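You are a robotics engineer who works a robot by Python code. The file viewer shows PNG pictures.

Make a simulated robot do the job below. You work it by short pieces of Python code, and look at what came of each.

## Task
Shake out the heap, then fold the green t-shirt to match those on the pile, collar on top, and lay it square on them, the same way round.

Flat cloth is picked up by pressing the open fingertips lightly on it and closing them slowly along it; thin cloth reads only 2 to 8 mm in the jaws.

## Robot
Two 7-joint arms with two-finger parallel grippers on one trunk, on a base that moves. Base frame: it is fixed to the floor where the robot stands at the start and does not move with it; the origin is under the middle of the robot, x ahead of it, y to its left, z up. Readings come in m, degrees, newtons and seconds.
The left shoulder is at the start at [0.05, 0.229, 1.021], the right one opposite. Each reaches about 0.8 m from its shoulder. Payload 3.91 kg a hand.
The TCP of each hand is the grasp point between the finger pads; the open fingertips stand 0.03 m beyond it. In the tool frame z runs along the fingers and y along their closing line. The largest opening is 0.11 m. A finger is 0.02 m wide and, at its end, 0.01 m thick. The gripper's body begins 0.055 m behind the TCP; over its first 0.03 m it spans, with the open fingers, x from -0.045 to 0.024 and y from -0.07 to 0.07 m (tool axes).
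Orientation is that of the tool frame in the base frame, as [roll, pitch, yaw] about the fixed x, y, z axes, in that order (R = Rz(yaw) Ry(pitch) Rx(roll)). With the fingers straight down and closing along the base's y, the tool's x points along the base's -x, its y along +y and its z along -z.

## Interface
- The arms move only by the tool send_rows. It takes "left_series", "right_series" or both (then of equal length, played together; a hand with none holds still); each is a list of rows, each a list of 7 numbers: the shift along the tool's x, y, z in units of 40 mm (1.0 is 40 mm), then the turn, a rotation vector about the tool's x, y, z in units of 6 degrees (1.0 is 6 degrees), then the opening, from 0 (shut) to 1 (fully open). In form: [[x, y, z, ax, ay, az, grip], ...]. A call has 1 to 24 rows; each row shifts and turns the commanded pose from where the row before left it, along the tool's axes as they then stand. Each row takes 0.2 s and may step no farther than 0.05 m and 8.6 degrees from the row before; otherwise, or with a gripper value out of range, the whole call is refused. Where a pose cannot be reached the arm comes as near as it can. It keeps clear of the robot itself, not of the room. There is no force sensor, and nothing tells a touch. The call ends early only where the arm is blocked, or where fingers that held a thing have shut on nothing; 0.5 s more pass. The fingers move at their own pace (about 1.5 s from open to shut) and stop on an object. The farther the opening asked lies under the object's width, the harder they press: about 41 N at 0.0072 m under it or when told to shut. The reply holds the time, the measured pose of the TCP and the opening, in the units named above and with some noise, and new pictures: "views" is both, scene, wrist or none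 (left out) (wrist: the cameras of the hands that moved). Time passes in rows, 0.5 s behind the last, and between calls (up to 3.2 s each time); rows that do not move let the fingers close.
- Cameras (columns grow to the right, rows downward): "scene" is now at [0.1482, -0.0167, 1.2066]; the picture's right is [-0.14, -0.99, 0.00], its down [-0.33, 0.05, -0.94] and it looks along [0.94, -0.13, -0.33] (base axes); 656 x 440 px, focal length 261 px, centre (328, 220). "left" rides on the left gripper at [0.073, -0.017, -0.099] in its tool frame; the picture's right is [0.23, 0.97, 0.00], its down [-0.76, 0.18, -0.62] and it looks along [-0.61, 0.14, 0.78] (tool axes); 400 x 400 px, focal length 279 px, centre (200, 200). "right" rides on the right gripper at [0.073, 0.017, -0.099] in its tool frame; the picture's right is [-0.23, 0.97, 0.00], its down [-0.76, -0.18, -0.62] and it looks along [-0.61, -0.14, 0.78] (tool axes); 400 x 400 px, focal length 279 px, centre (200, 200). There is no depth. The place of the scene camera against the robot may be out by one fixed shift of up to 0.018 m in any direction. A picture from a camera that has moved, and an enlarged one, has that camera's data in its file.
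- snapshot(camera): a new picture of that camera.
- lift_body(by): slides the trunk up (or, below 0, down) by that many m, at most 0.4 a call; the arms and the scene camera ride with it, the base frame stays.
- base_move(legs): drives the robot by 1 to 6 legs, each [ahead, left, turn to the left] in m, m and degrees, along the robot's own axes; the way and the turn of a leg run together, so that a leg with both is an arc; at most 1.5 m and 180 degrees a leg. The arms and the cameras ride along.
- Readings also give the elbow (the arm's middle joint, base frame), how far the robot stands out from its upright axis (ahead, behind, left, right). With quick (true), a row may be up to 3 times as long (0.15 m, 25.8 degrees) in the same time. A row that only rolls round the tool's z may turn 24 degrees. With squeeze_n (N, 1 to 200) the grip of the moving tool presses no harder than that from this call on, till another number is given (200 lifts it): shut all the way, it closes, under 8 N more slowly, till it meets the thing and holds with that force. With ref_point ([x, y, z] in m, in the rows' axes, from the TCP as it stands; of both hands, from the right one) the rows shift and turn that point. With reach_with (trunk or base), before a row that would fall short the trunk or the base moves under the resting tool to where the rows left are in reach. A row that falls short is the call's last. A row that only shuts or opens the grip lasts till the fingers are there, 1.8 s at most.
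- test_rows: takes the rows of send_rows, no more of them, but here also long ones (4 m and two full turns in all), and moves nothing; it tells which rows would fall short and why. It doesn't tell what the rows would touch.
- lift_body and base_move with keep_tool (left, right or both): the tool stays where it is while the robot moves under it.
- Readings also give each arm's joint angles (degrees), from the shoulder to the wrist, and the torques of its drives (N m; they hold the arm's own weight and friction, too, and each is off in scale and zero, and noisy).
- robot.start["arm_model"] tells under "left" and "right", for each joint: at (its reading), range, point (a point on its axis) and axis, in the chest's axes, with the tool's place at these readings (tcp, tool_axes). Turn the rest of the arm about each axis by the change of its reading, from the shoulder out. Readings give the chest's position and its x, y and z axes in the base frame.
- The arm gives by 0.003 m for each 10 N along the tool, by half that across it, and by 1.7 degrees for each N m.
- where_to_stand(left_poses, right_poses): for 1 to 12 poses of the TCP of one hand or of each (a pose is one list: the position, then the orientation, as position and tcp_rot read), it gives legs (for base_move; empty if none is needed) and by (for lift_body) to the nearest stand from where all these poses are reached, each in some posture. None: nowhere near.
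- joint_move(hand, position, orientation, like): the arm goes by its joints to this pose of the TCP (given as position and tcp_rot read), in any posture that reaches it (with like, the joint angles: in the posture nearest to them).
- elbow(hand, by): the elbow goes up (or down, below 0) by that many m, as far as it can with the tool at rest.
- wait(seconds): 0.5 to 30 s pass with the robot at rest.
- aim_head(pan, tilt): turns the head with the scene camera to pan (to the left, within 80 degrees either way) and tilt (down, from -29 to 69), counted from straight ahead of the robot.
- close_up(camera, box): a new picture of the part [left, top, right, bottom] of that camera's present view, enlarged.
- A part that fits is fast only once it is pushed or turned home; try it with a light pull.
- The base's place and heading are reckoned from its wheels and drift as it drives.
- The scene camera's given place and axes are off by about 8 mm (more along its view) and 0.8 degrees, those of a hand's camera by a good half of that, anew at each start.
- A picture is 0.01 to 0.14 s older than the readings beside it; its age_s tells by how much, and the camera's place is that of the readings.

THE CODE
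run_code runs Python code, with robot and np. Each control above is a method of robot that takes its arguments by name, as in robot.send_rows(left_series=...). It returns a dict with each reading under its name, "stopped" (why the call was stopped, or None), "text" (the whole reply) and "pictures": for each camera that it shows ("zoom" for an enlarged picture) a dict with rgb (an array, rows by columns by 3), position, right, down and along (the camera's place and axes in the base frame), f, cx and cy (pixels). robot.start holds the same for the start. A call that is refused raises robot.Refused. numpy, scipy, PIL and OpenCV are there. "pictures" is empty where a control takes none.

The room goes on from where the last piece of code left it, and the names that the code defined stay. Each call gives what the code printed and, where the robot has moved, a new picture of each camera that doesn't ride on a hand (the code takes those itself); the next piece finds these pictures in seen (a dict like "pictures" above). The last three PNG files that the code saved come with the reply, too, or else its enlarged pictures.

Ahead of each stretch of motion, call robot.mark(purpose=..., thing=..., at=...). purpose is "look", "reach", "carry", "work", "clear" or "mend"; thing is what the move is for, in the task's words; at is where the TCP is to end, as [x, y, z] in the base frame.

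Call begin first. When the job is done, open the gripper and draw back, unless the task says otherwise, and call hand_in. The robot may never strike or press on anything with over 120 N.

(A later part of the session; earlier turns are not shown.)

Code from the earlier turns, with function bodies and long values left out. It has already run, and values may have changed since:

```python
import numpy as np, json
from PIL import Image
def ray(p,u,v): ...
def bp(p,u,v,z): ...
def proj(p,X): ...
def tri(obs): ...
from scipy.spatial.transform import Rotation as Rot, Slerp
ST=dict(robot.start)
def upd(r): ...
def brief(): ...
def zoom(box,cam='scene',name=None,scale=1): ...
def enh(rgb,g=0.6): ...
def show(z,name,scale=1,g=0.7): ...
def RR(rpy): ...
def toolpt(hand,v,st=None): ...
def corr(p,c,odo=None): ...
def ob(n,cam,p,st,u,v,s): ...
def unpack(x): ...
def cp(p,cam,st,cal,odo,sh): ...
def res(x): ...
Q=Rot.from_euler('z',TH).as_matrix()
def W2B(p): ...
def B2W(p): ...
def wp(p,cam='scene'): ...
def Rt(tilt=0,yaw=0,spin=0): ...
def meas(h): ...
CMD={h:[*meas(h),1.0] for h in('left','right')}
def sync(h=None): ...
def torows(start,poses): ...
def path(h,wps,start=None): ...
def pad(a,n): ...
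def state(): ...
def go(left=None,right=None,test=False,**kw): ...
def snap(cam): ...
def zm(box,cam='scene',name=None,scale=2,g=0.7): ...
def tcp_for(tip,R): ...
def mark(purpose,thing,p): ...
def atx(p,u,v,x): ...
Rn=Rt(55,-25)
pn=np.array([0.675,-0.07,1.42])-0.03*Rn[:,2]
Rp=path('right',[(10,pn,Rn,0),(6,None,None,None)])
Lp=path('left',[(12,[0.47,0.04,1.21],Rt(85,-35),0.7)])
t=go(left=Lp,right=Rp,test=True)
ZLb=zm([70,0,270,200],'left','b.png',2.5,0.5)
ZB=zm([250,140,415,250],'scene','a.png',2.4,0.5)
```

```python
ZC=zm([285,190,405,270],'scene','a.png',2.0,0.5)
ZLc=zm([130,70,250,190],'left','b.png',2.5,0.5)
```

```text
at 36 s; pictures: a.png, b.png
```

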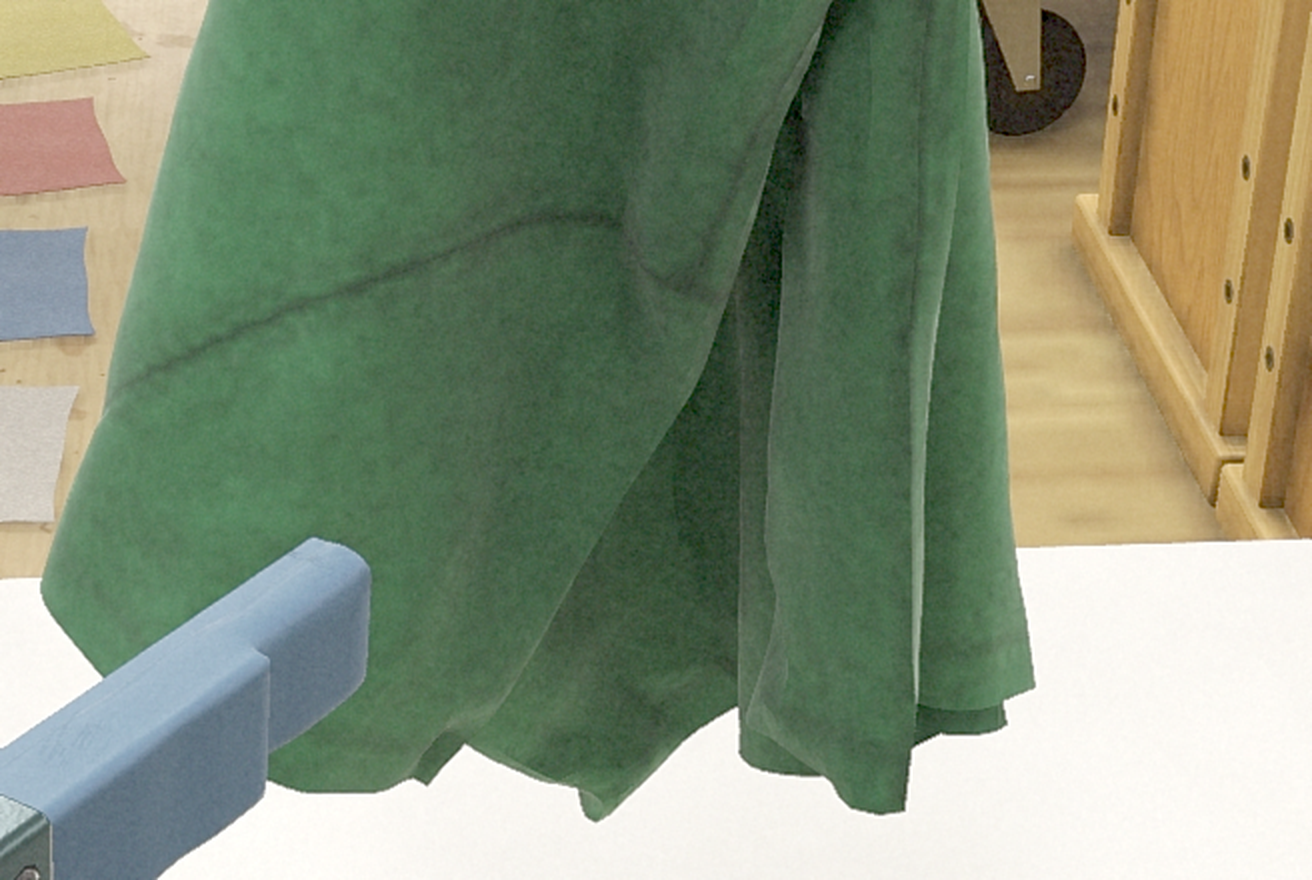

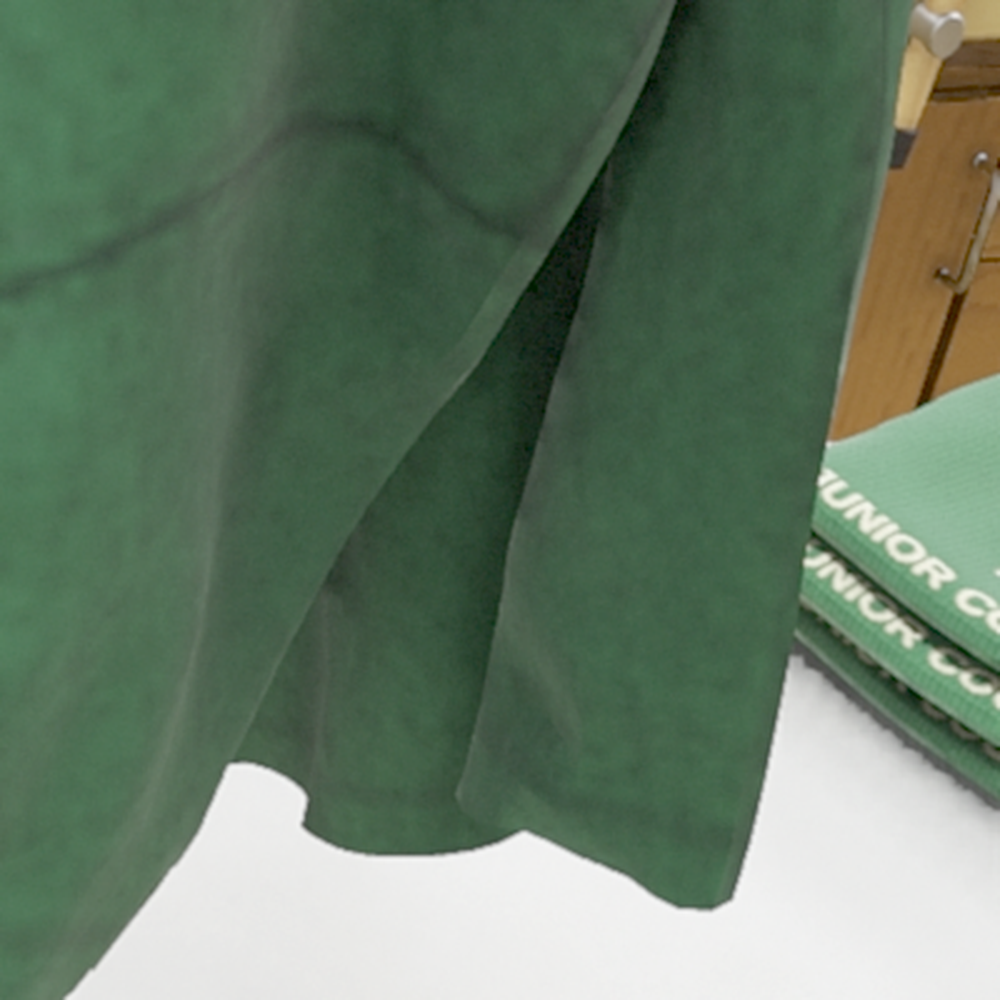

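```python
for n,a,b in [('hemR',(905,812),(733,900)),('hem bump',(750,712),(460,795)),('hem2',(741,752),(305,825)),('shoulder',(715,298),(535,245))]:
    print(n,tri([(ZC,a[0]/2,a[1]/2),(ZLc,b[0]/2.5,b[1]/2.5)]))
def curve_tri(pa,ca,pb,cb):
    "match two image polylines by least ray distance"
    cb=np.array(cb,float);t=np.linspace(0,len(cb)-1,200);cbi=np.stack([np.interp(t,np.arange(len(cb)),cb[:,k]) for k in(0,1)],1)
    out=[]
    for a in ca:
        best=min((tri([(pa,*a),(pb,*b)]) for b in cbi),key=lambda r:np.abs(r[1]).sum());out.append(best)
    return out
for r in curve_tri(ZC,[(783/2,250/2),(775/2,400/2),(768/2,550/2)],ZLc,np.array([(607,160),(580,290),(535,450),(505,590),(470,750)])/2.5):print('fold',r)
for r in curve_tri(ZC,[(945/2,250/2),(930/2,400/2),(922/2,550/2)],ZLc,np.array([(912,0),(865,270),(830,450),(790,650),(735,895)])/2.5):print('side',r)
```

```text
hemR (array([ 0.6086, -0.1237,  1.0572]), [array([ 0.6, -2.6]), array([-0.2,  2.6])])
hem bump (array([ 0.652 , -0.098 ,  1.0518]), [array([ 0.6, -2.9]), array([-0.2,  3. ])])
hem2 (array([ 0.7048, -0.1055,  1.0012]), [array([ 0.7, -3.1]), array([-0.2,  3.1])])
shoulder (array([ 0.6494, -0.0857,  1.1545]), [array([-0.1, -0. ]), array([0.1, 0. ])])
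fold (array([ 0.6557, -0.1   ,  1.1616]), [array([-0.1,  0. ]), array([ 0.1, -0. ])])
fold (array([ 0.656 , -0.1001,  1.1265]), [array([-0.1,  0.2]), array([ 0.1, -0.2])])
fold (array([ 0.6561, -0.1005,  1.0897]), [array([-0.1, -0.2]), array([0.1, 0.2])])
side (array([ 0.6309, -0.127 ,  1.1737]), [array([-0.1, -0.3]), array([0.1, 0.4])])
side (array([ 0.623 , -0.1247,  1.1449]), [array([-0.1, -0.1]), array([0.1, 0.1])])
side (array([ 0.6174, -0.1243,  1.114 ]), [array([-0.1, -0.2]), array([0.1, 0.2])])
at 36 s; pictures: none, as the robot has not moved
```

```python
Rg=Rt(85,20);d=Rg[:,2];n=-Rg[:,1]
edge=np.array([0.649,-0.081,1.142])
g=edge+0.003*d+0.0155*n;pre=g-0.065*d
Lp=path('left',[(10,pre,Rg,0.41)])
t=go(left=path('left',[(8,pre,Rg,0.41),(2,g,Rg,0.41),(6,[0.58,0.05,1.25],Rt(60,-20,40),0),(8,[0.5,0.16,1.36],Rt(25,-80),0)]),right=path('right',[(10,None,None,None),(14,[0.5,-0.16,1.36],Rt(15,0),0)]),test=True)
if 'every row' in t['text']:
    mark('reach','green t-shirt',g)
    go(left=Lp);state()
    L=snap('left');show(L,'b.png',2.5,0.5)
    ZB=zm([285,170,405,250],'scene','a.png',2,0.5)
```

```text
left hand would fall short: row 1, 2, 3, 4, 5, 6, 7, 8, 9, 10, 11, 12, 13, 14, 15 (row 1: joint 5 at its end (1 is at the shoulder); short by 0.033 m and 6.0 degrees; another posture of the arm reaches the last pose; with reach_with the robot looks for a place from which the rows are in reach)
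at 36 s; pictures: scene
```

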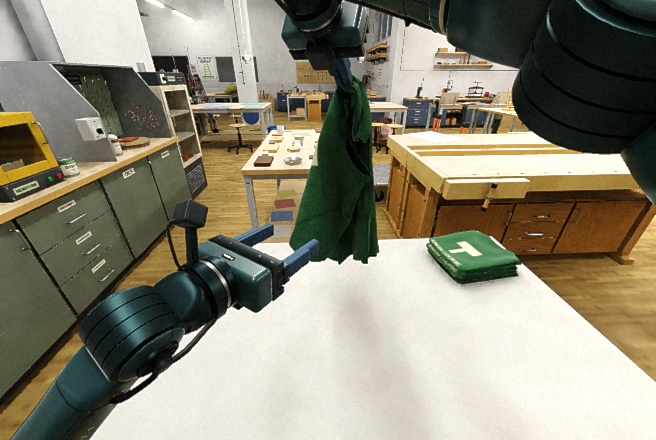

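```python
AM=robot.start['arm_model']
def fk(h,q):
    m=AM[h];R=np.eye(3);t=np.zeros(3);P=[];A=[]
    for i in range(7):
        a=np.array(m['axis'][i]);a=a/np.linalg.norm(a);p=np.array(m['point'][i])
        P.append(R@p+t);A.append(R@a)
        Ri=Rot.from_rotvec(a*np.radians(q[i]-m['at'][i])).as_matrix()
        t=R@(p-Ri@p)+t;R=R@Ri
    return R@np.array(m['tcp'])+t,R@np.array(m['tool_axes']).T,np.array(P),np.array(A)
def chest(): return B2W(ST['chest position']),Q.T@np.array(ST['chest axes']).T
def ik(h,p,R,q0,ch=None,it=60,wmid=0.0):
    c,C=ch or chest();p=C.T@(np.array(p)-c);R=C.T@R;q=np.array(q0,float);lo,hi=np.array(AM[h]['range']).T
    for k in range(it):
        x,S,P,A=fk(h,q);e=np.r_[p-x,0.3*Rot.from_matrix(R@S.T).as_rotvec()]
        if np.linalg.norm(e)<3e-4:break
        J=np.vstack([np.cross(A,x-P).T,0.3*A.T])
        dq=J.T@np.linalg.solve(J@J.T+1e-4*np.eye(6),e)
        dq*=min(1,0.4/np.abs(dq).max());q=np.clip(q+np.degrees(dq),lo+1,hi-1)
    return q,np.linalg.norm(e),c+C@P[3]
rng=np.random.default_rng(0)
def sols(h,p,R,n=40,ch=None):
    lo,hi=np.array(AM[h]['range']).T;out=[]
    for k in range(n):
        q,e,el=ik(h,p,R,lo+(hi-lo)*rng.random(7),ch)
        if e<1e-3:out.append((float(np.minimum(q-lo,hi-q).min()),q.round(0),el.round(2)))
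    return sorted(out,key=lambda a:-a[0])
x_,S_,_,_=fk('left',ST['left_joint angles']);c,C=chest();print(c+C@x_,meas('left')[0])
for s_ in sols('left',pre,Rg):print(s_)
print()
for s_ in sols('left',[0.5,0.16,1.36],Rt(25,-80),25):print(s_)
```

```text
[0.4709 0.0399 1.209 ] [0.4711 0.0401 1.2095]
(9.60046706616955, array([ 65., -13., -77.,  67., -25., -97., -96.]), array([0.32, 0.14, 1.14]))
(3.5077660835681854, array([  50.,  -19.,  -57.,   67.,  -50.,  -87., -109.]), array([0.28, 0.11, 1.08]))
(1.7537318434325577, array([  47.,  -21.,  -53.,   67.,  -55.,  -85., -111.]), array([0.27, 0.1 , 1.08]))
(1.0, array([ 46., -22., -52.,  67., 124.,  84.,  69.]), array([0.26, 0.1 , 1.07]))
(1.0, array([  90.,  -15., -110.,   67., -163.,   99.,  110.]), array([0.35, 0.13, 1.26]))
(1.0, array([  90.,  -15., -110.,   67., -163.,   99.,  110.]), array([0.35, 0.13, 1.26]))
(1.0, array([  90.,  -15., -110.,   67., -163.,   99.,  110.]), array([0.35, 0.13, 1.26]))

(23.371872236950026, array([ 141.,   33., -124.,   74.,  -32.,   84.,  -47.]), array([0.23, 0.38, 1.46]))
(22.6754468634866, array([ 136.,   35., -115.,   74.,  141.,  -87.,  137.]), array([0.24, 0.39, 1.45]))
(20.140166741717252, array([123.,  38., -91.,  74., -54.,  95., -35.]), array([0.27, 0.4 , 1.4 ]))
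(15.58383023015368, array([116.,  37., -80.,  74., 120., -99., 148.]), array([0.28, 0.4 , 1.38]))
(3.785058110940838, array([ 102.,   33.,  -55.,   74.,  104., -111.,  153.]), array([0.31, 0.38, 1.33]))
(3.7069735882635513, array([102.,  33., -55.,  74., -76., 111., -27.]), array([0.32, 0.38, 1.33]))
(1.7415934036875527, array([ 151.,  -21.,  144.,   74., -123.,  -97.,   78.]), array([0.21, 0.13, 1.51]))
(1.0, array([100.,  31., -50.,  74., -79., 114., -26.]), array([0.32, 0.37, 1.32]))
(1.0, array([100.,  31., -50.,  74., -79., 114., -26.]), array([0.32, 0.37, 1.32]))
(1.0, array([ 151.,   24., -146.,   74.,  -13.,   79.,  -59.]), array([0.21, 0.34, 1.51]))
(1.0, array([100.,  31., -50.,  74., -79., 114., -26.]), array([0.32, 0.37, 1.32]))
(1.0, array([ 151.,  -20.,  146.,   74., -124.,  -96.,   78.]), array([0.21, 0.13, 1.51]))
(1.0, array([100.,  31., -50.,  74., -79., 114., -26.]), array([0.32, 0.37, 1.32]))
at 36 s; pictures: none, as the robot has not moved
```

```python
for tl,yw in[(60,12),(65,15),(70,12)]:
    Rg=Rt(tl,yw);d=Rg[:,2];n=-Rg[:,1]
    edge=np.array([0.649,-0.080,1.140]);g=edge+0.006*d+0.0155*n;pre=g-0.068*d
    print(tl,yw,g,pre)
    for s_ in [s_ for s_ in sols('left',pre,Rg,50) if s_[1][4]<-60 and s_[1][5]>0][:4]:print(s_, ik('left',g,Rg,s_[1])[:2])
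```

```text
60 12 [ 0.6509 -0.0638  1.137 ] [ 0.5933 -0.076   1.171 ]
(18.020957653296996, array([  98.,   -5.,  -99.,   75., -140.,   87.,   97.]), array([0.36, 0.18, 1.3 ])) (array([  93.463 ,   -7.0219, -101.7228,   60.7105, -142.101 ,   76.2898,
         92.4161]), np.float64(0.0002052760013977448))
(17.983791001522604, array([  93.,   -5.,  -93.,   75., -146.,   90.,   93.]), array([0.36, 0.18, 1.28])) (array([  89.5807,   -6.4398,  -95.3713,   60.718 , -148.1001,   78.5994,
         89.0359]), np.float64(0.0002253687697540387))
(17.515608932722365, array([ 100.,   -5., -102.,   75., -137.,   86.,   99.]), array([0.35, 0.18, 1.31])) (array([  95.2407,   -7.4393, -104.6608,   60.7016, -139.3421,   75.102 ,
         93.9072]), np.float64(0.00018327657788936414))
(16.18188082969226, array([ 105.,   -7., -108.,   75., -130.,   82.,  102.]), array([0.35, 0.17, 1.34])) (array([  99.2561,   -8.7276, -111.3951,   60.7111, -133.0368,   72.1158,
         97.1564]), np.float64(0.0002094790941721578))
65 15 [ 0.6502 -0.0636  1.1375] [ 0.5907 -0.0796  1.1662]
(13.583386532261471, array([ 103.,   -9., -109.,   73., -136.,   86.,  106.]), array([0.35, 0.16, 1.32])) (array([  97.8   ,  -10.5492, -112.1739,   59.7016, -138.4389,   75.8681,
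        101.3079]), np.float64(0.00016371442454956263))
(10.168071765509925, array([ 111.,  -13., -119.,   74., -125.,   80.,  112.]), array([0.33, 0.14, 1.36])) (array([ 104.0376,  -13.7338, -123.1408,   59.7235, -127.7446,   70.6784,
        106.3826]), np.float64(0.00022072579868585295))
(3.7212379973577043, array([ 120.,  -19., -132.,   73., -112.,   70.,  117.]), array([0.31, 0.11, 1.39])) (array([ 110.9852,  -19.3235, -136.7073,   59.7065, -114.3443,   62.9787,
        111.402 ]), np.float64(0.00017734504296821704))
(2.423797150515128, array([  85.,   -7.,  -86.,   73., -162.,   96.,   90.]), array([0.36, 0.17, 1.23])) (array([  82.8475,   -7.966 ,  -87.532 ,   59.7149, -162.7676,   83.5075,
         87.619 ]), np.float64(0.00018039430489971982))
70 12 [ 0.6513 -0.0637  1.1379] [ 0.5888 -0.077   1.1612]
(13.871691640600465, array([ 105.,   -9., -115.,   78., -139.,   84.,  112.]), array([0.35, 0.16, 1.33])) (array([  99.9519,  -10.2638, -117.9152,   63.3609, -141.0638,   73.3713,
        106.9504]), np.float64(0.0001804780152821434))
(12.349268729690777, array([  95.,   -6., -102.,   78., -152.,   90.,  102.]), array([0.36, 0.18, 1.28])) (array([  91.5102,   -7.0304, -104.2954,   63.3747, -153.8155,   78.3601,
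         98.9268]), np.float64(0.000211951807690687))
(11.175090454804781, array([ 111.,  -12., -121.,   78., -132.,   80.,  116.]), array([0.34, 0.15, 1.36])) (array([ 104.1263,  -12.7616, -125.0324,   63.3694, -134.421 ,   70.0396,
        110.8115]), np.float64(0.00020209296178268668))
(3.668157966991913, array([  88.,   -5.,  -94.,   78., -160.,   93.,   96.]), array([0.36, 0.18, 1.25])) (array([  86.0804,   -6.0728,  -95.8271,   63.3751, -161.8204,   80.5004,
         93.5965]), np.float64(0.00020473927273312895))
at 36 s; pictures: none, as the robot has not moved
```

```python
Rg=Rt(62,12);d=Rg[:,2];n=-Rg[:,1]
g=edge+0.006*d+0.0155*n;pre=g-0.075*d
q1,e,_=ik('left',pre,Rg,[98,-5,-101,75,-139,87,99]);q0=np.array(ST['left_joint angles']);c,C=chest()
tr=np.array([c+C@(lambda f:f[0]+0.03*f[1][:,2])(fk('left',q0+(q1-q0)*s_)) for s_ in np.linspace(0,1,9)]);print(tr)
def jmove(h,p,R,like):
    r=upd(robot.joint_move(hand=h,position=[float(a) for a in W2B(p)],orientation=[float(a) for a in Rot.from_matrix(Q@R).as_euler('xyz',degrees=True)],like=[float(a) for a in like]))
    CMD[h][0]=np.array(p,float);CMD[h][1]=R
    if r['stopped']:print(r['text']);sync(h)
if tr[:,0].max()<0.63:
    mark('reach','green t-shirt',g)
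    jmove('left',pre,Rg,q1);state()
    L=snap('left');show(L,'b.png',2.5,0.5)
```

```text
[[ 0.4954  0.0228  1.2063]
 [ 0.5029 -0.0302  1.1876]
 [ 0.505  -0.0773  1.1674]
 [ 0.5063 -0.1133  1.1459]
 [ 0.5117 -0.1346  1.1251]
 [ 0.5253 -0.1397  1.1098]
 [ 0.5485 -0.1291  1.1061]
 [ 0.5792 -0.1052  1.1206]
 [ 0.612  -0.0719  1.1582]]
left pos [ 0.5861 -0.0771  1.1726] err [-0.1  0.4  0.2] rot err 0.3 open 0.076 q [98.6, -5.0, -100.2, 77.0, -141.0, 88.4, 99.0] elbow [0.356  0.1786 1.3029]
right pos [ 0.6526 -0.0587  1.4367] err [-0.2  0.9 -0.5] rot err 0.2 open 0.0032 q [126.5, -7.4, -105.0, 35.0, -102.9, 84.2, 62.1] elbow [ 0.297  -0.1732  1.4379]
t 38.9 stopped None chest [0.0001 0.0001 1.261 ] head -0.6277088961502466 out [0.69, 0.3, 0.3, 0.3]
at 39 s; pictures: scene, b.png
```

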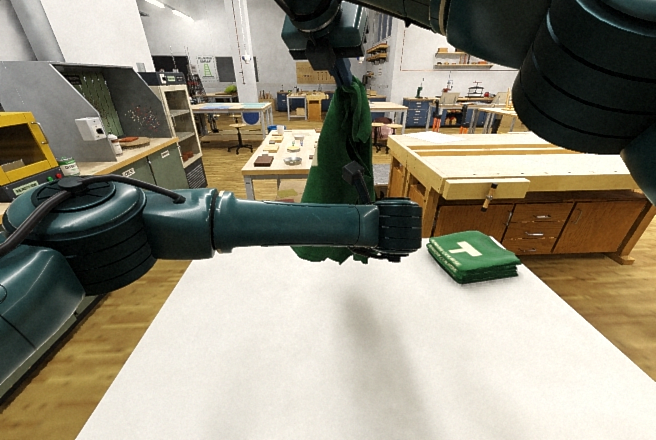

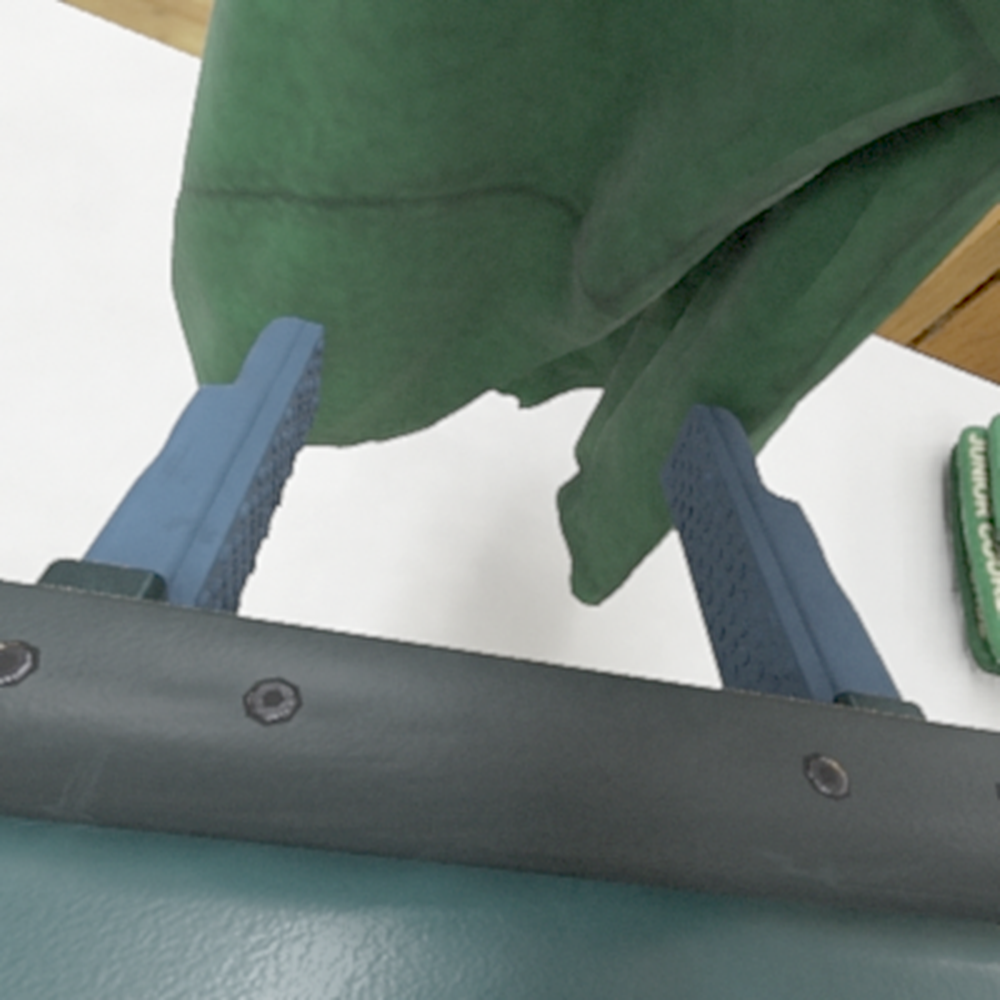

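```python
from PIL import ImageDraw
def draw(p,pts,name,scale=2.5,g=0.5,lines=()):
    im=Image.fromarray(enh(p['rgb'],g));im=im.resize((int(im.width*scale),int(im.height*scale)),Image.LANCZOS);D=ImageDraw.Draw(im)
    for i,X in enumerate(pts):
        u,v=proj(p,X)*scale;D.ellipse([u-4,v-4,u+4,v+4],outline='red',width=2);D.text((u+6,v-6),str(i),fill='red')
    for ln in lines: D.line([tuple(proj(p,X)*scale) for X in ln],fill='yellow',width=1)
    im.save(name)
ZLd=zm([170,40,330,200],'left')
print(tri([(ZC,715/2,298/2),(L,622/2.5,318/2.5)]))
draw(ZLd,[[0.6494,-0.0857,1.1545],edge,[0.656,-0.1001,1.1265],[0.6557,-0.1,1.1616],[0.6622,-0.0669,1.1648],[0.6086,-0.1237,1.0572]],'a.png',lines=[[g-0.0225*n+t_*d+s_*0.01*Rg[:,0] for t_,s_ in[(-0.03,1),(0.03,1),(0.03,-1),(-0.03,-1)]]])
```

```text
(array([ 0.648 , -0.0876,  1.1553]), [array([ 5.2, -0.2]), array([-3.2, -1.4])])
at 39 s; pictures: a.png
```

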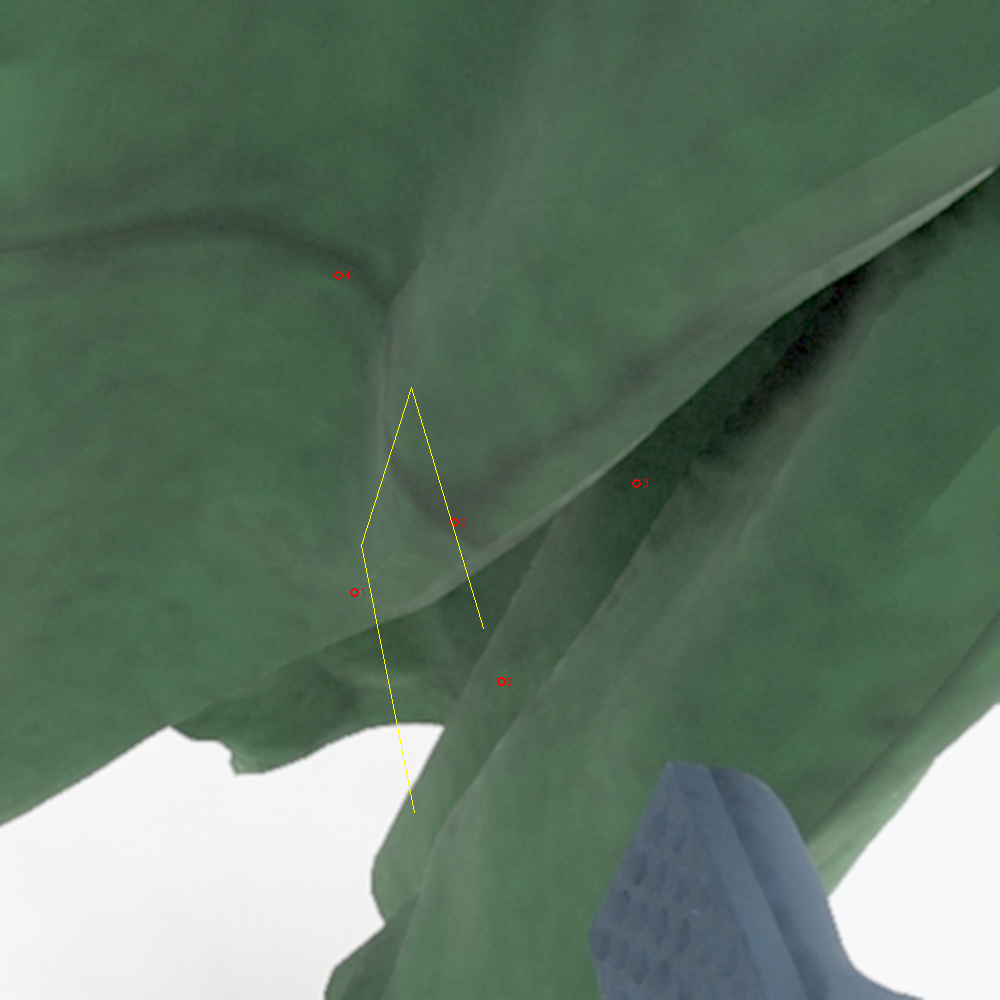

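```python
Rg2=Rt(62,12,15);n2=-Rg2[:,1]
edge=np.array([0.648,-0.0865,1.142]);padc=edge+0.006*d-0.008*n2
g=padc+0.0225*n2
mark('reach','green t-shirt',g)
go(left=path('left',[(4,g-0.058*d,Rg2,0.41),(5,g,Rg2,0.41)]));state()
L=snap('left');show(L,'b.png',2.5,0.5)
```

```text
left pos [ 0.6524 -0.0712  1.1423] err [ 0.4  0.1 -0.2] rot err 0.2 open 0.0448 q [95.4, -9.2, -105.3, 58.9, -140.5, 74.9, 79.7] elbow [0.3536 0.1566 1.2841]
right pos [ 0.6525 -0.0589  1.4367] err [-0.2  0.7 -0.5] rot err 0.2 open 0.0032 q [126.5, -7.4, -105.0, 34.9, -102.9, 84.2, 62.1] elbow [ 0.297  -0.1732  1.4379]
t 41.3 stopped None chest [0.    0.    1.261] head -0.6277088961502466 out [0.69, 0.3, 0.3, 0.3]
at 41 s; pictures: scene, b.png
```

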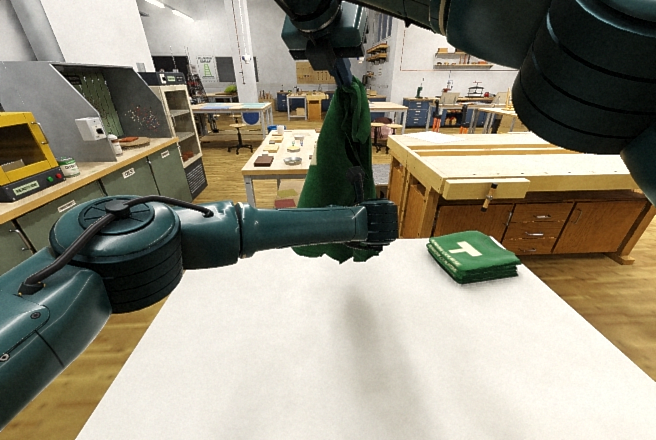

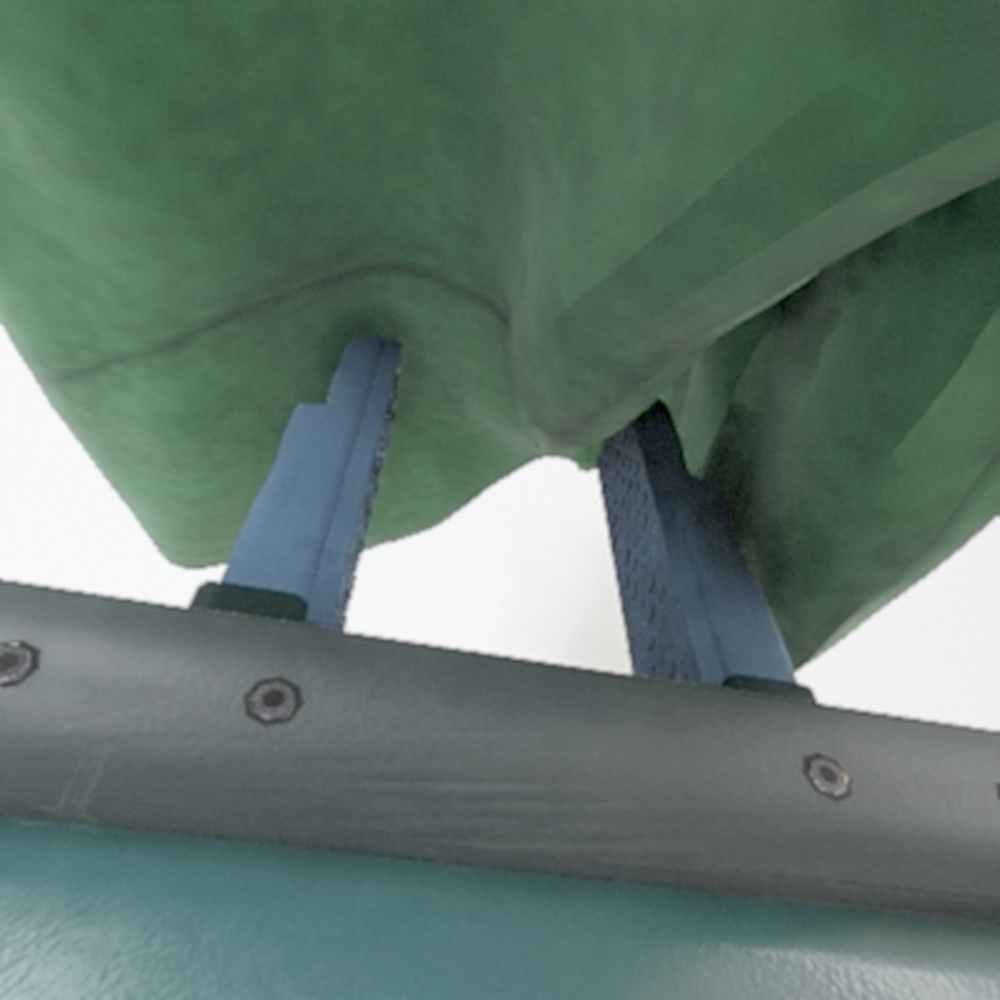

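```python
g2=g-0.008*n2+0.010*d+0.006*Rg2[:,0]
go(left=path('left',[(5,g2,Rg2,0.0),(1,None,None,None)]));state()
L=snap('left');show(L,'b.png',2.5,0.5)
```

```text
left pos [ 0.6645 -0.0783  1.1413] err [ 0.3 -0.1  0.2] rot err 0.3 open 0.0024 q [94.4, -12.0, -105.2, 52.4, -140.1, 72.5, 77.4] elbow [0.35  0.142 1.279]
right pos [ 0.6527 -0.0588  1.4366] err [-0.1  0.8 -0.6] rot err 0.2 open 0.0032 q [126.5, -7.4, -105.0, 34.9, -102.9, 84.2, 62.1] elbow [ 0.297  -0.1732  1.4379]
t 51.1 stopped None chest [ 0.0001 -0.      1.261 ] head -0.6277088961502466 out [0.7, 0.3, 0.3, 0.3]
at 51 s; pictures: scene, b.png
```

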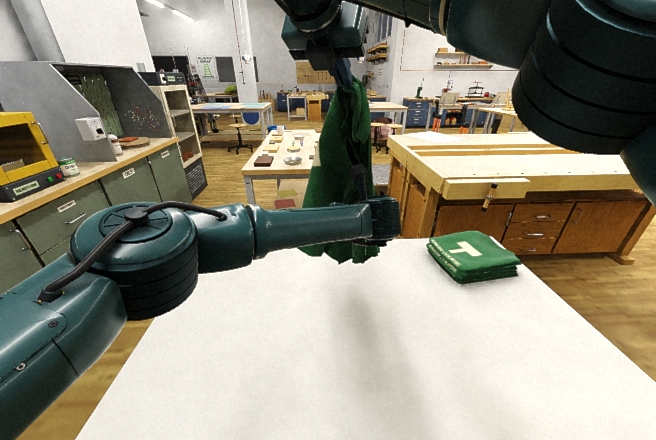

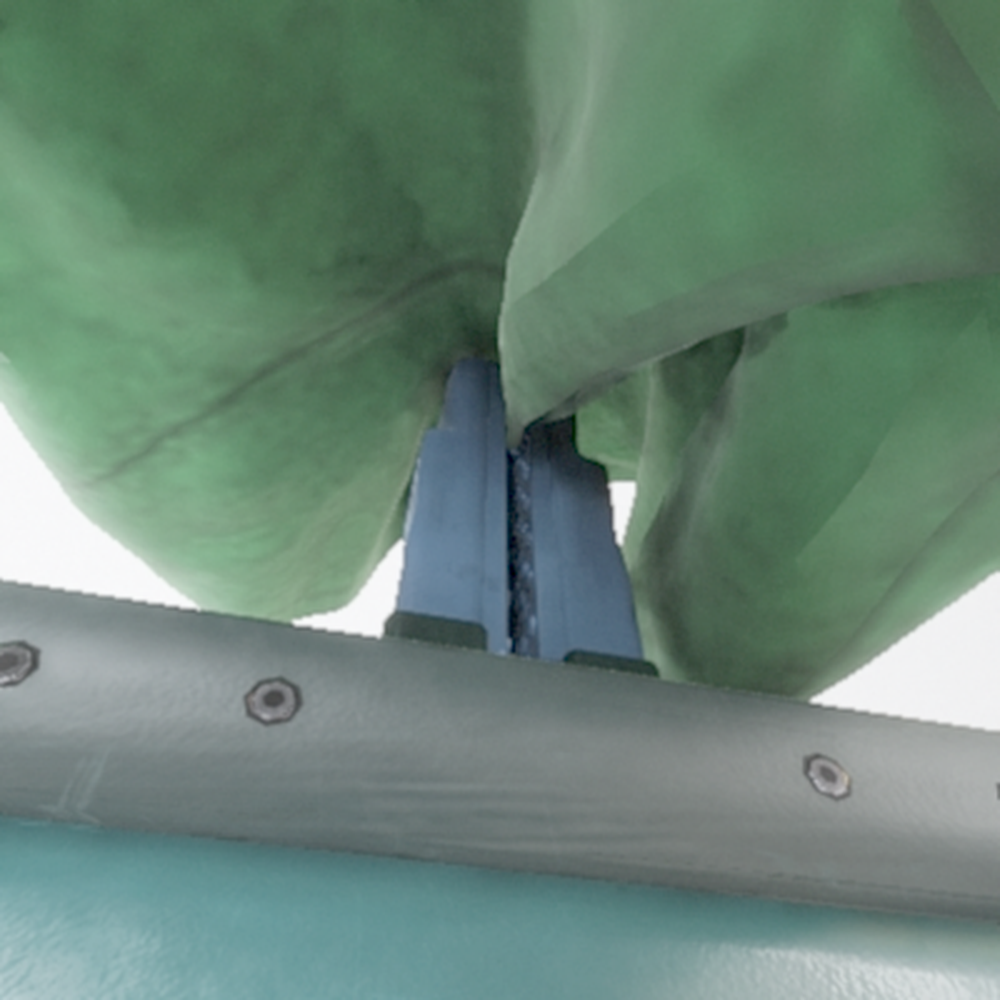

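```python
def tipof(h): return CMD[h][0]+0.03*CMD[h][1][:,2]
def ease(t): return t*t*(3-2*t)
tL,tR=tipof('left'),tipof('right');m0=(tL+tR)/2;v0=tL-tR;D0=np.linalg.norm(v0);print(D0)
m1=np.array([0.52,0,1.38]);v1=np.array([0,1.,0]);N=20
sL=Slerp([0,1],Rot.from_matrix([CMD['left'][1],Rt(25,-75)]));sR=Slerp([0,1],Rot.from_matrix([CMD['right'][1],Rt(22,10)]))
Lp=[];Rp=[]
for i in range(1,N+1):
    t_=ease(i/N);v=(1-t_)*v0/D0+t_*v1;v/=np.linalg.norm(v);Dd=D0+(0.275-D0)*min(1,4*t_);m=m0+(m1-m0)*t_
    a=sL(t_).as_matrix();b=sR(t_).as_matrix()
    Lp.append((m+v*Dd/2-0.03*a[:,2],a,0));Rp.append((m-v*Dd/2-0.03*b[:,2],b,0))
t=go(left=Lp,right=Rp,test=True)
if 'every row' in t['text']:
    mark('work','green t-shirt',Lp[-1][0])
    go(left=pad(Lp,23),right=Rp);state()
    S=snap('scene');show(S,'a.png',2.4,0.6)
```

```text
0.2933985184183428
every row is in reach
left pos [0.5166 0.1498 1.4072] err [-0.1  0.1  0. ] rot err 0.2 open 0.0024 q [120.0, 29.5, -78.5, 60.5, -62.5, 104.3, -30.5] elbow [0.2931 0.3622 1.4029]
right pos [ 0.5092 -0.1391  1.4082] err [0.2 0.3 0.4] rot err 0.5 open 0.0032 q [129.1, 26.6, -89.0, 73.0, -75.1, 100.2, 38.8] elbow [ 0.2689 -0.3521  1.441 ]
t 57.3 stopped None chest [-0.0002  0.0002  1.2602] head -0.6277088961502466 out [0.57, 0.3, 0.43, 0.41]
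at 57 s; pictures: scene, a.png
```

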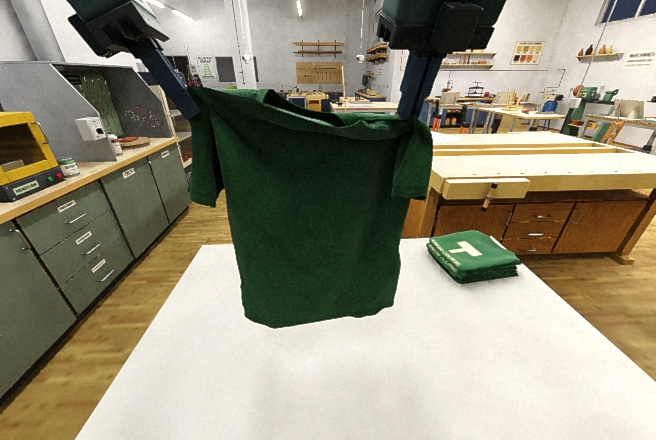

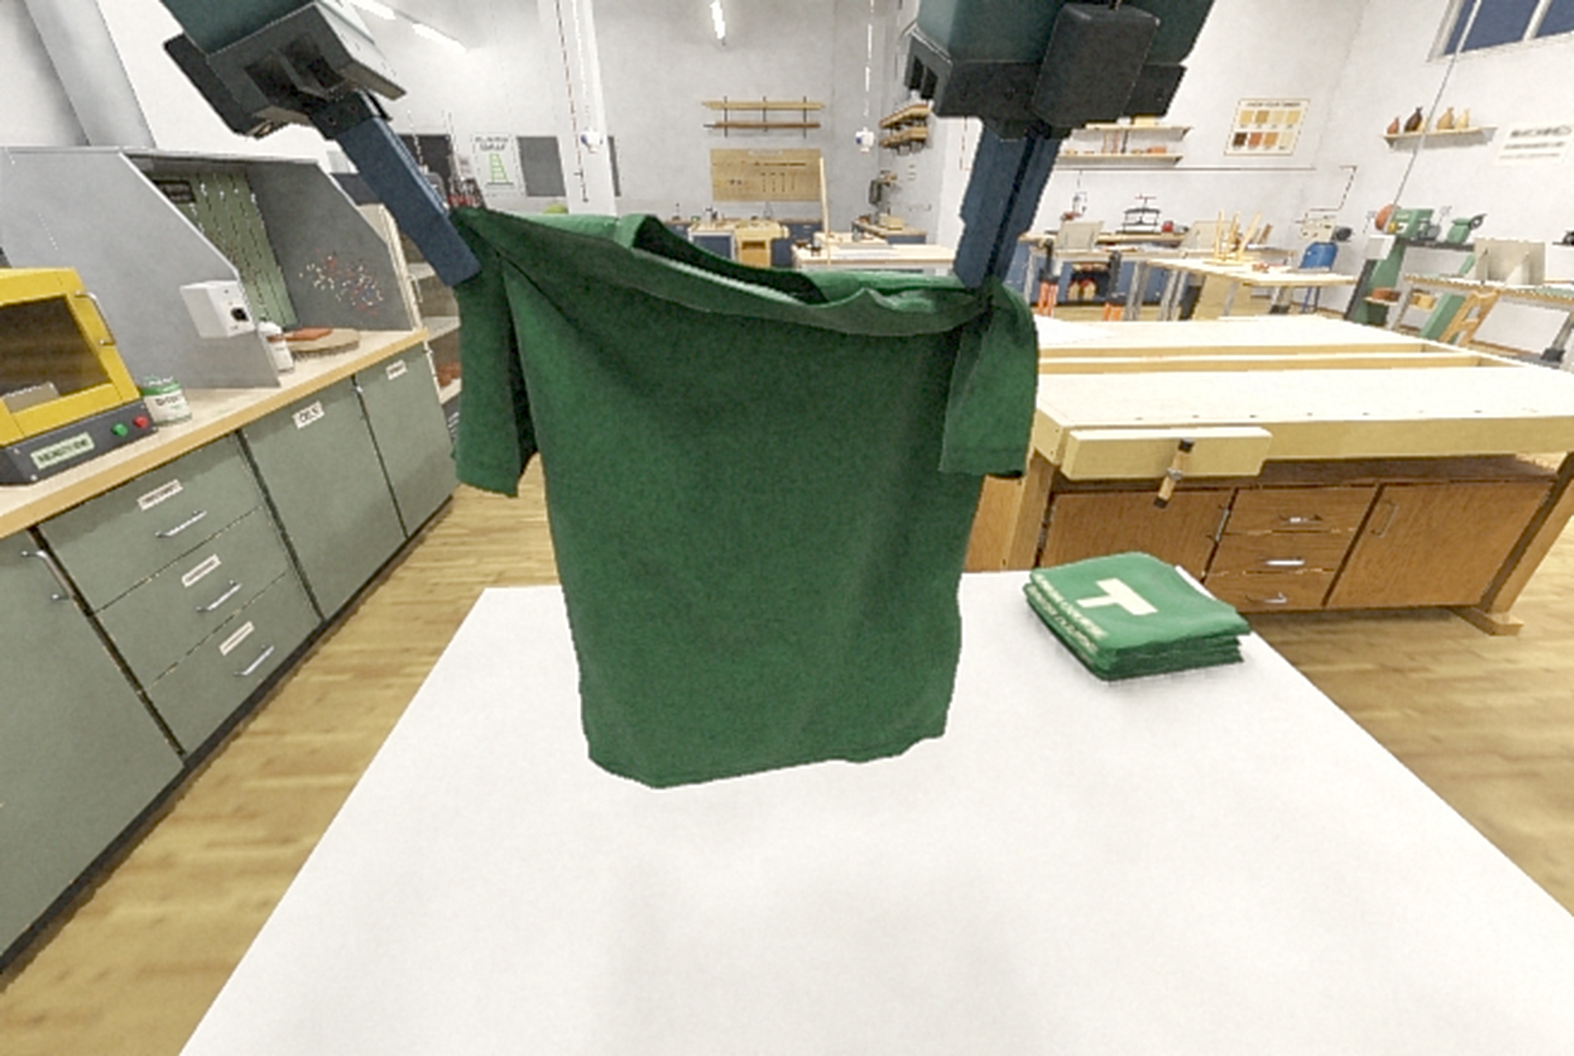

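```python
ZA=zm([320,95,450,205],'scene','a.png',2,0.5)
ZB=zm([165,70,330,215],'scene','b.png',2,0.5)
Rr=snap('right');L=snap('left')
Image.fromarray(np.hstack([enh(L['rgb'],.6),enh(Rr['rgb'],.6)])).resize((1600,800),Image.LANCZOS).save('c.png')
for u,v in[(588,757),(660,786),(945,735),(540,450),(980,478),(460,480),(515,495),(940,470),(1025,475),(640,215),(870,290)]:print((u,v),atx(S,u/2.4,v/2.4,0.525))
```

```text
(588, 757) [0.525  0.1372 1.0023]
(660, 786) [0.525  0.0813 0.9629]
(945, 735) [ 0.525  -0.1647  1.0106]
(540, 450) [0.525  0.1252 1.2766]
(980, 478) [ 0.525  -0.1598  1.2501]
(460, 480) [0.525  0.1792 1.2573]
(515, 495) [0.525  0.147  1.2458]
(940, 470) [ 0.525  -0.1319  1.2566]
(1025, 475) [ 0.525  -0.1902  1.2516]
(640, 215) [0.525  0.0478 1.4087]
(870, 290) [ 0.525  -0.0782  1.3697]
at 58 s; pictures: a.png, b.png, c.png
```

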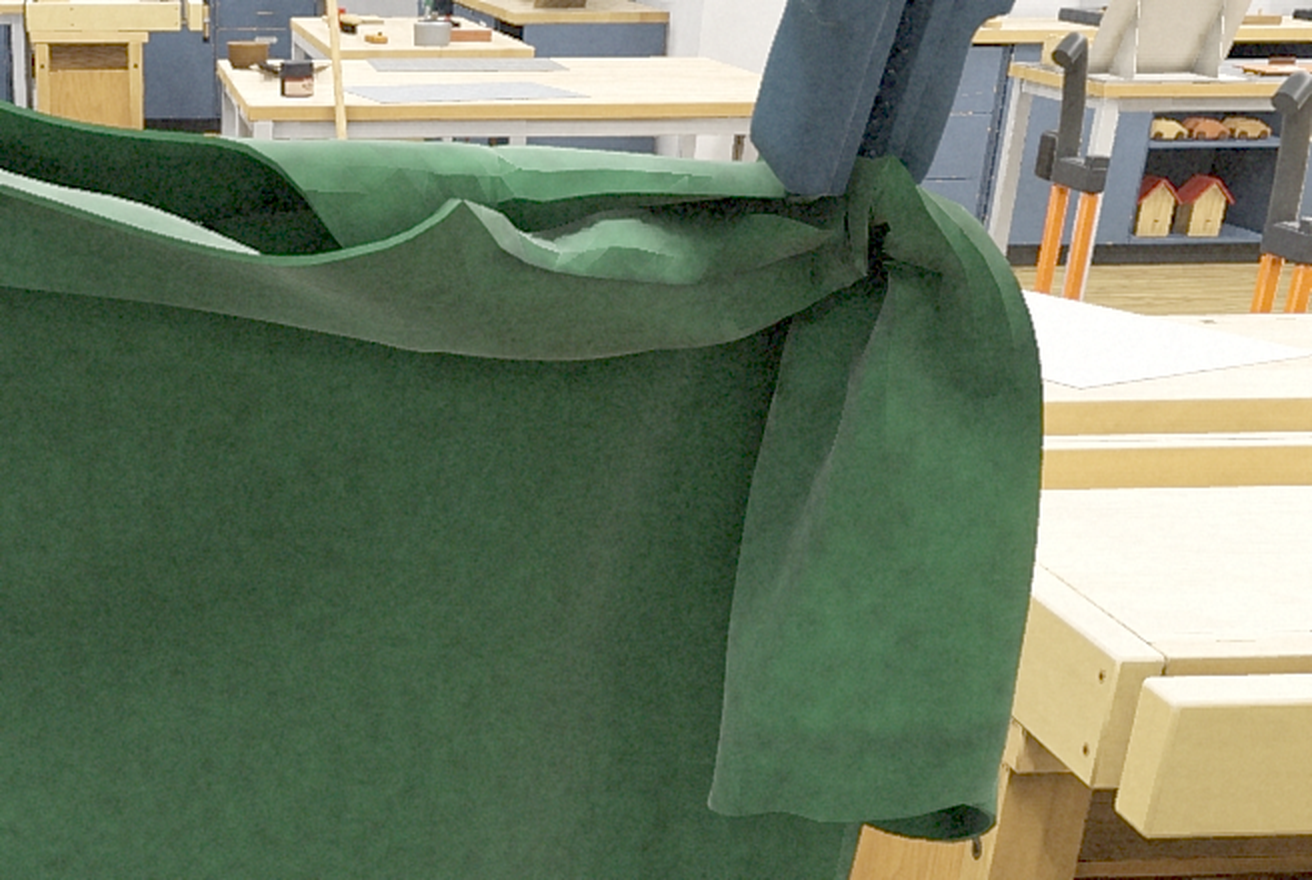

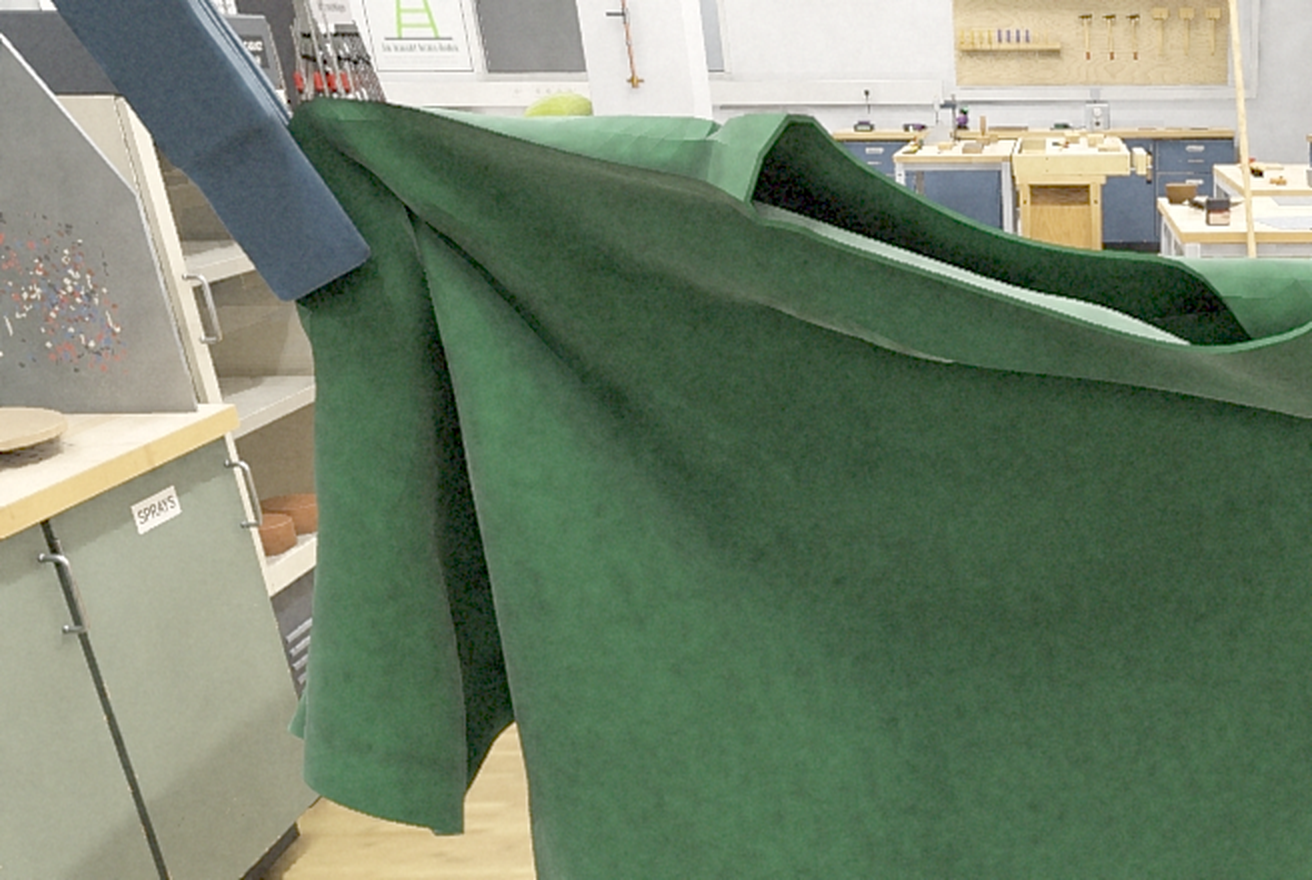

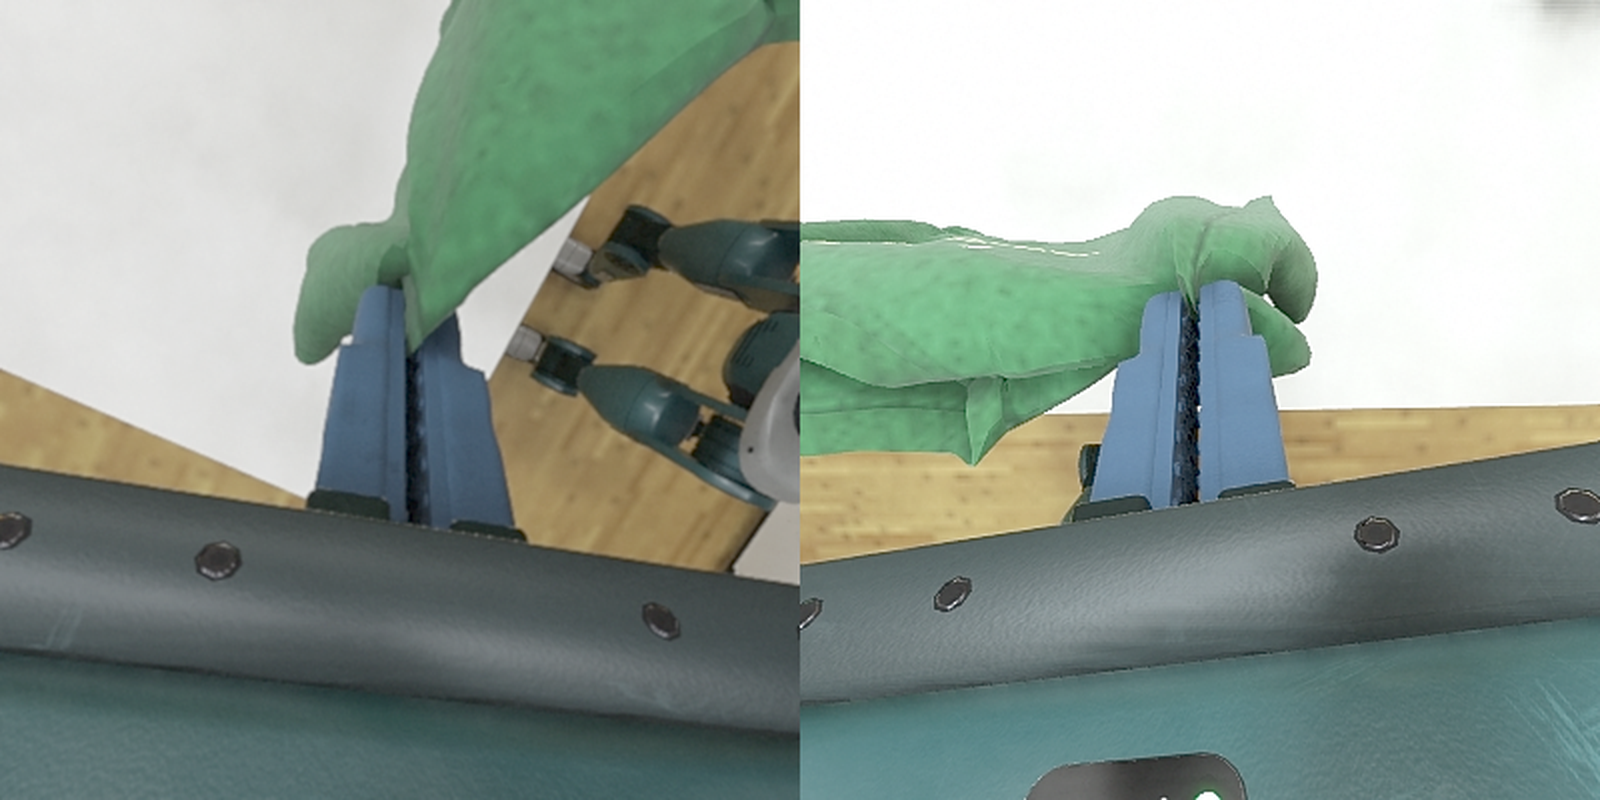

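```python
def shifted(h,offs): return [(CMD[h][0]+np.array(o,float),CMD[h][1],CMD[h][2]) for o in offs]
offs=[(0,0,.025),(0,0,.025),(.02,0,-.07),(.02,0,-.07),(0,0,.025),(0,0,.025),(.02,0,-.07),(.02,0,-.07),(0,0,-.02),(0,0,-.02),(0,0,-.02),(0,0,-.02)]
Lp=shifted('left',offs);Rp=shifted('right',offs)
t=go(left=Lp,right=Rp,test=True)
if 'every row' in t['text']:
    mark('work','green t-shirt',Lp[-1][0])
    go(left=Lp,right=Rp,quick=True);state()
    S=snap('scene');show(S,'a.png',2.4,0.6)
```

```text
every row is in reach
left pos [0.5172 0.1502 1.3867] err [ 0.5  0.4 -0.5] rot err 0.2 open 0.0024 q [118.3, 32.0, -79.4, 65.3, -62.3, 101.4, -29.4] elbow [0.2923 0.3734 1.3941]
right pos [ 0.5093 -0.1391  1.3876] err [ 0.3  0.4 -0.2] rot err 0.2 open 0.0032 q [127.7, 28.5, -89.8, 77.4, -75.3, 97.8, 40.5] elbow [ 0.2698 -0.3624  1.4329]
t 61.0 stopped None chest [0.0001 0.0001 1.2611] head -0.6277088961502466 out [0.57, 0.3, 0.44, 0.42]
at 61 s; pictures: scene, a.png
```

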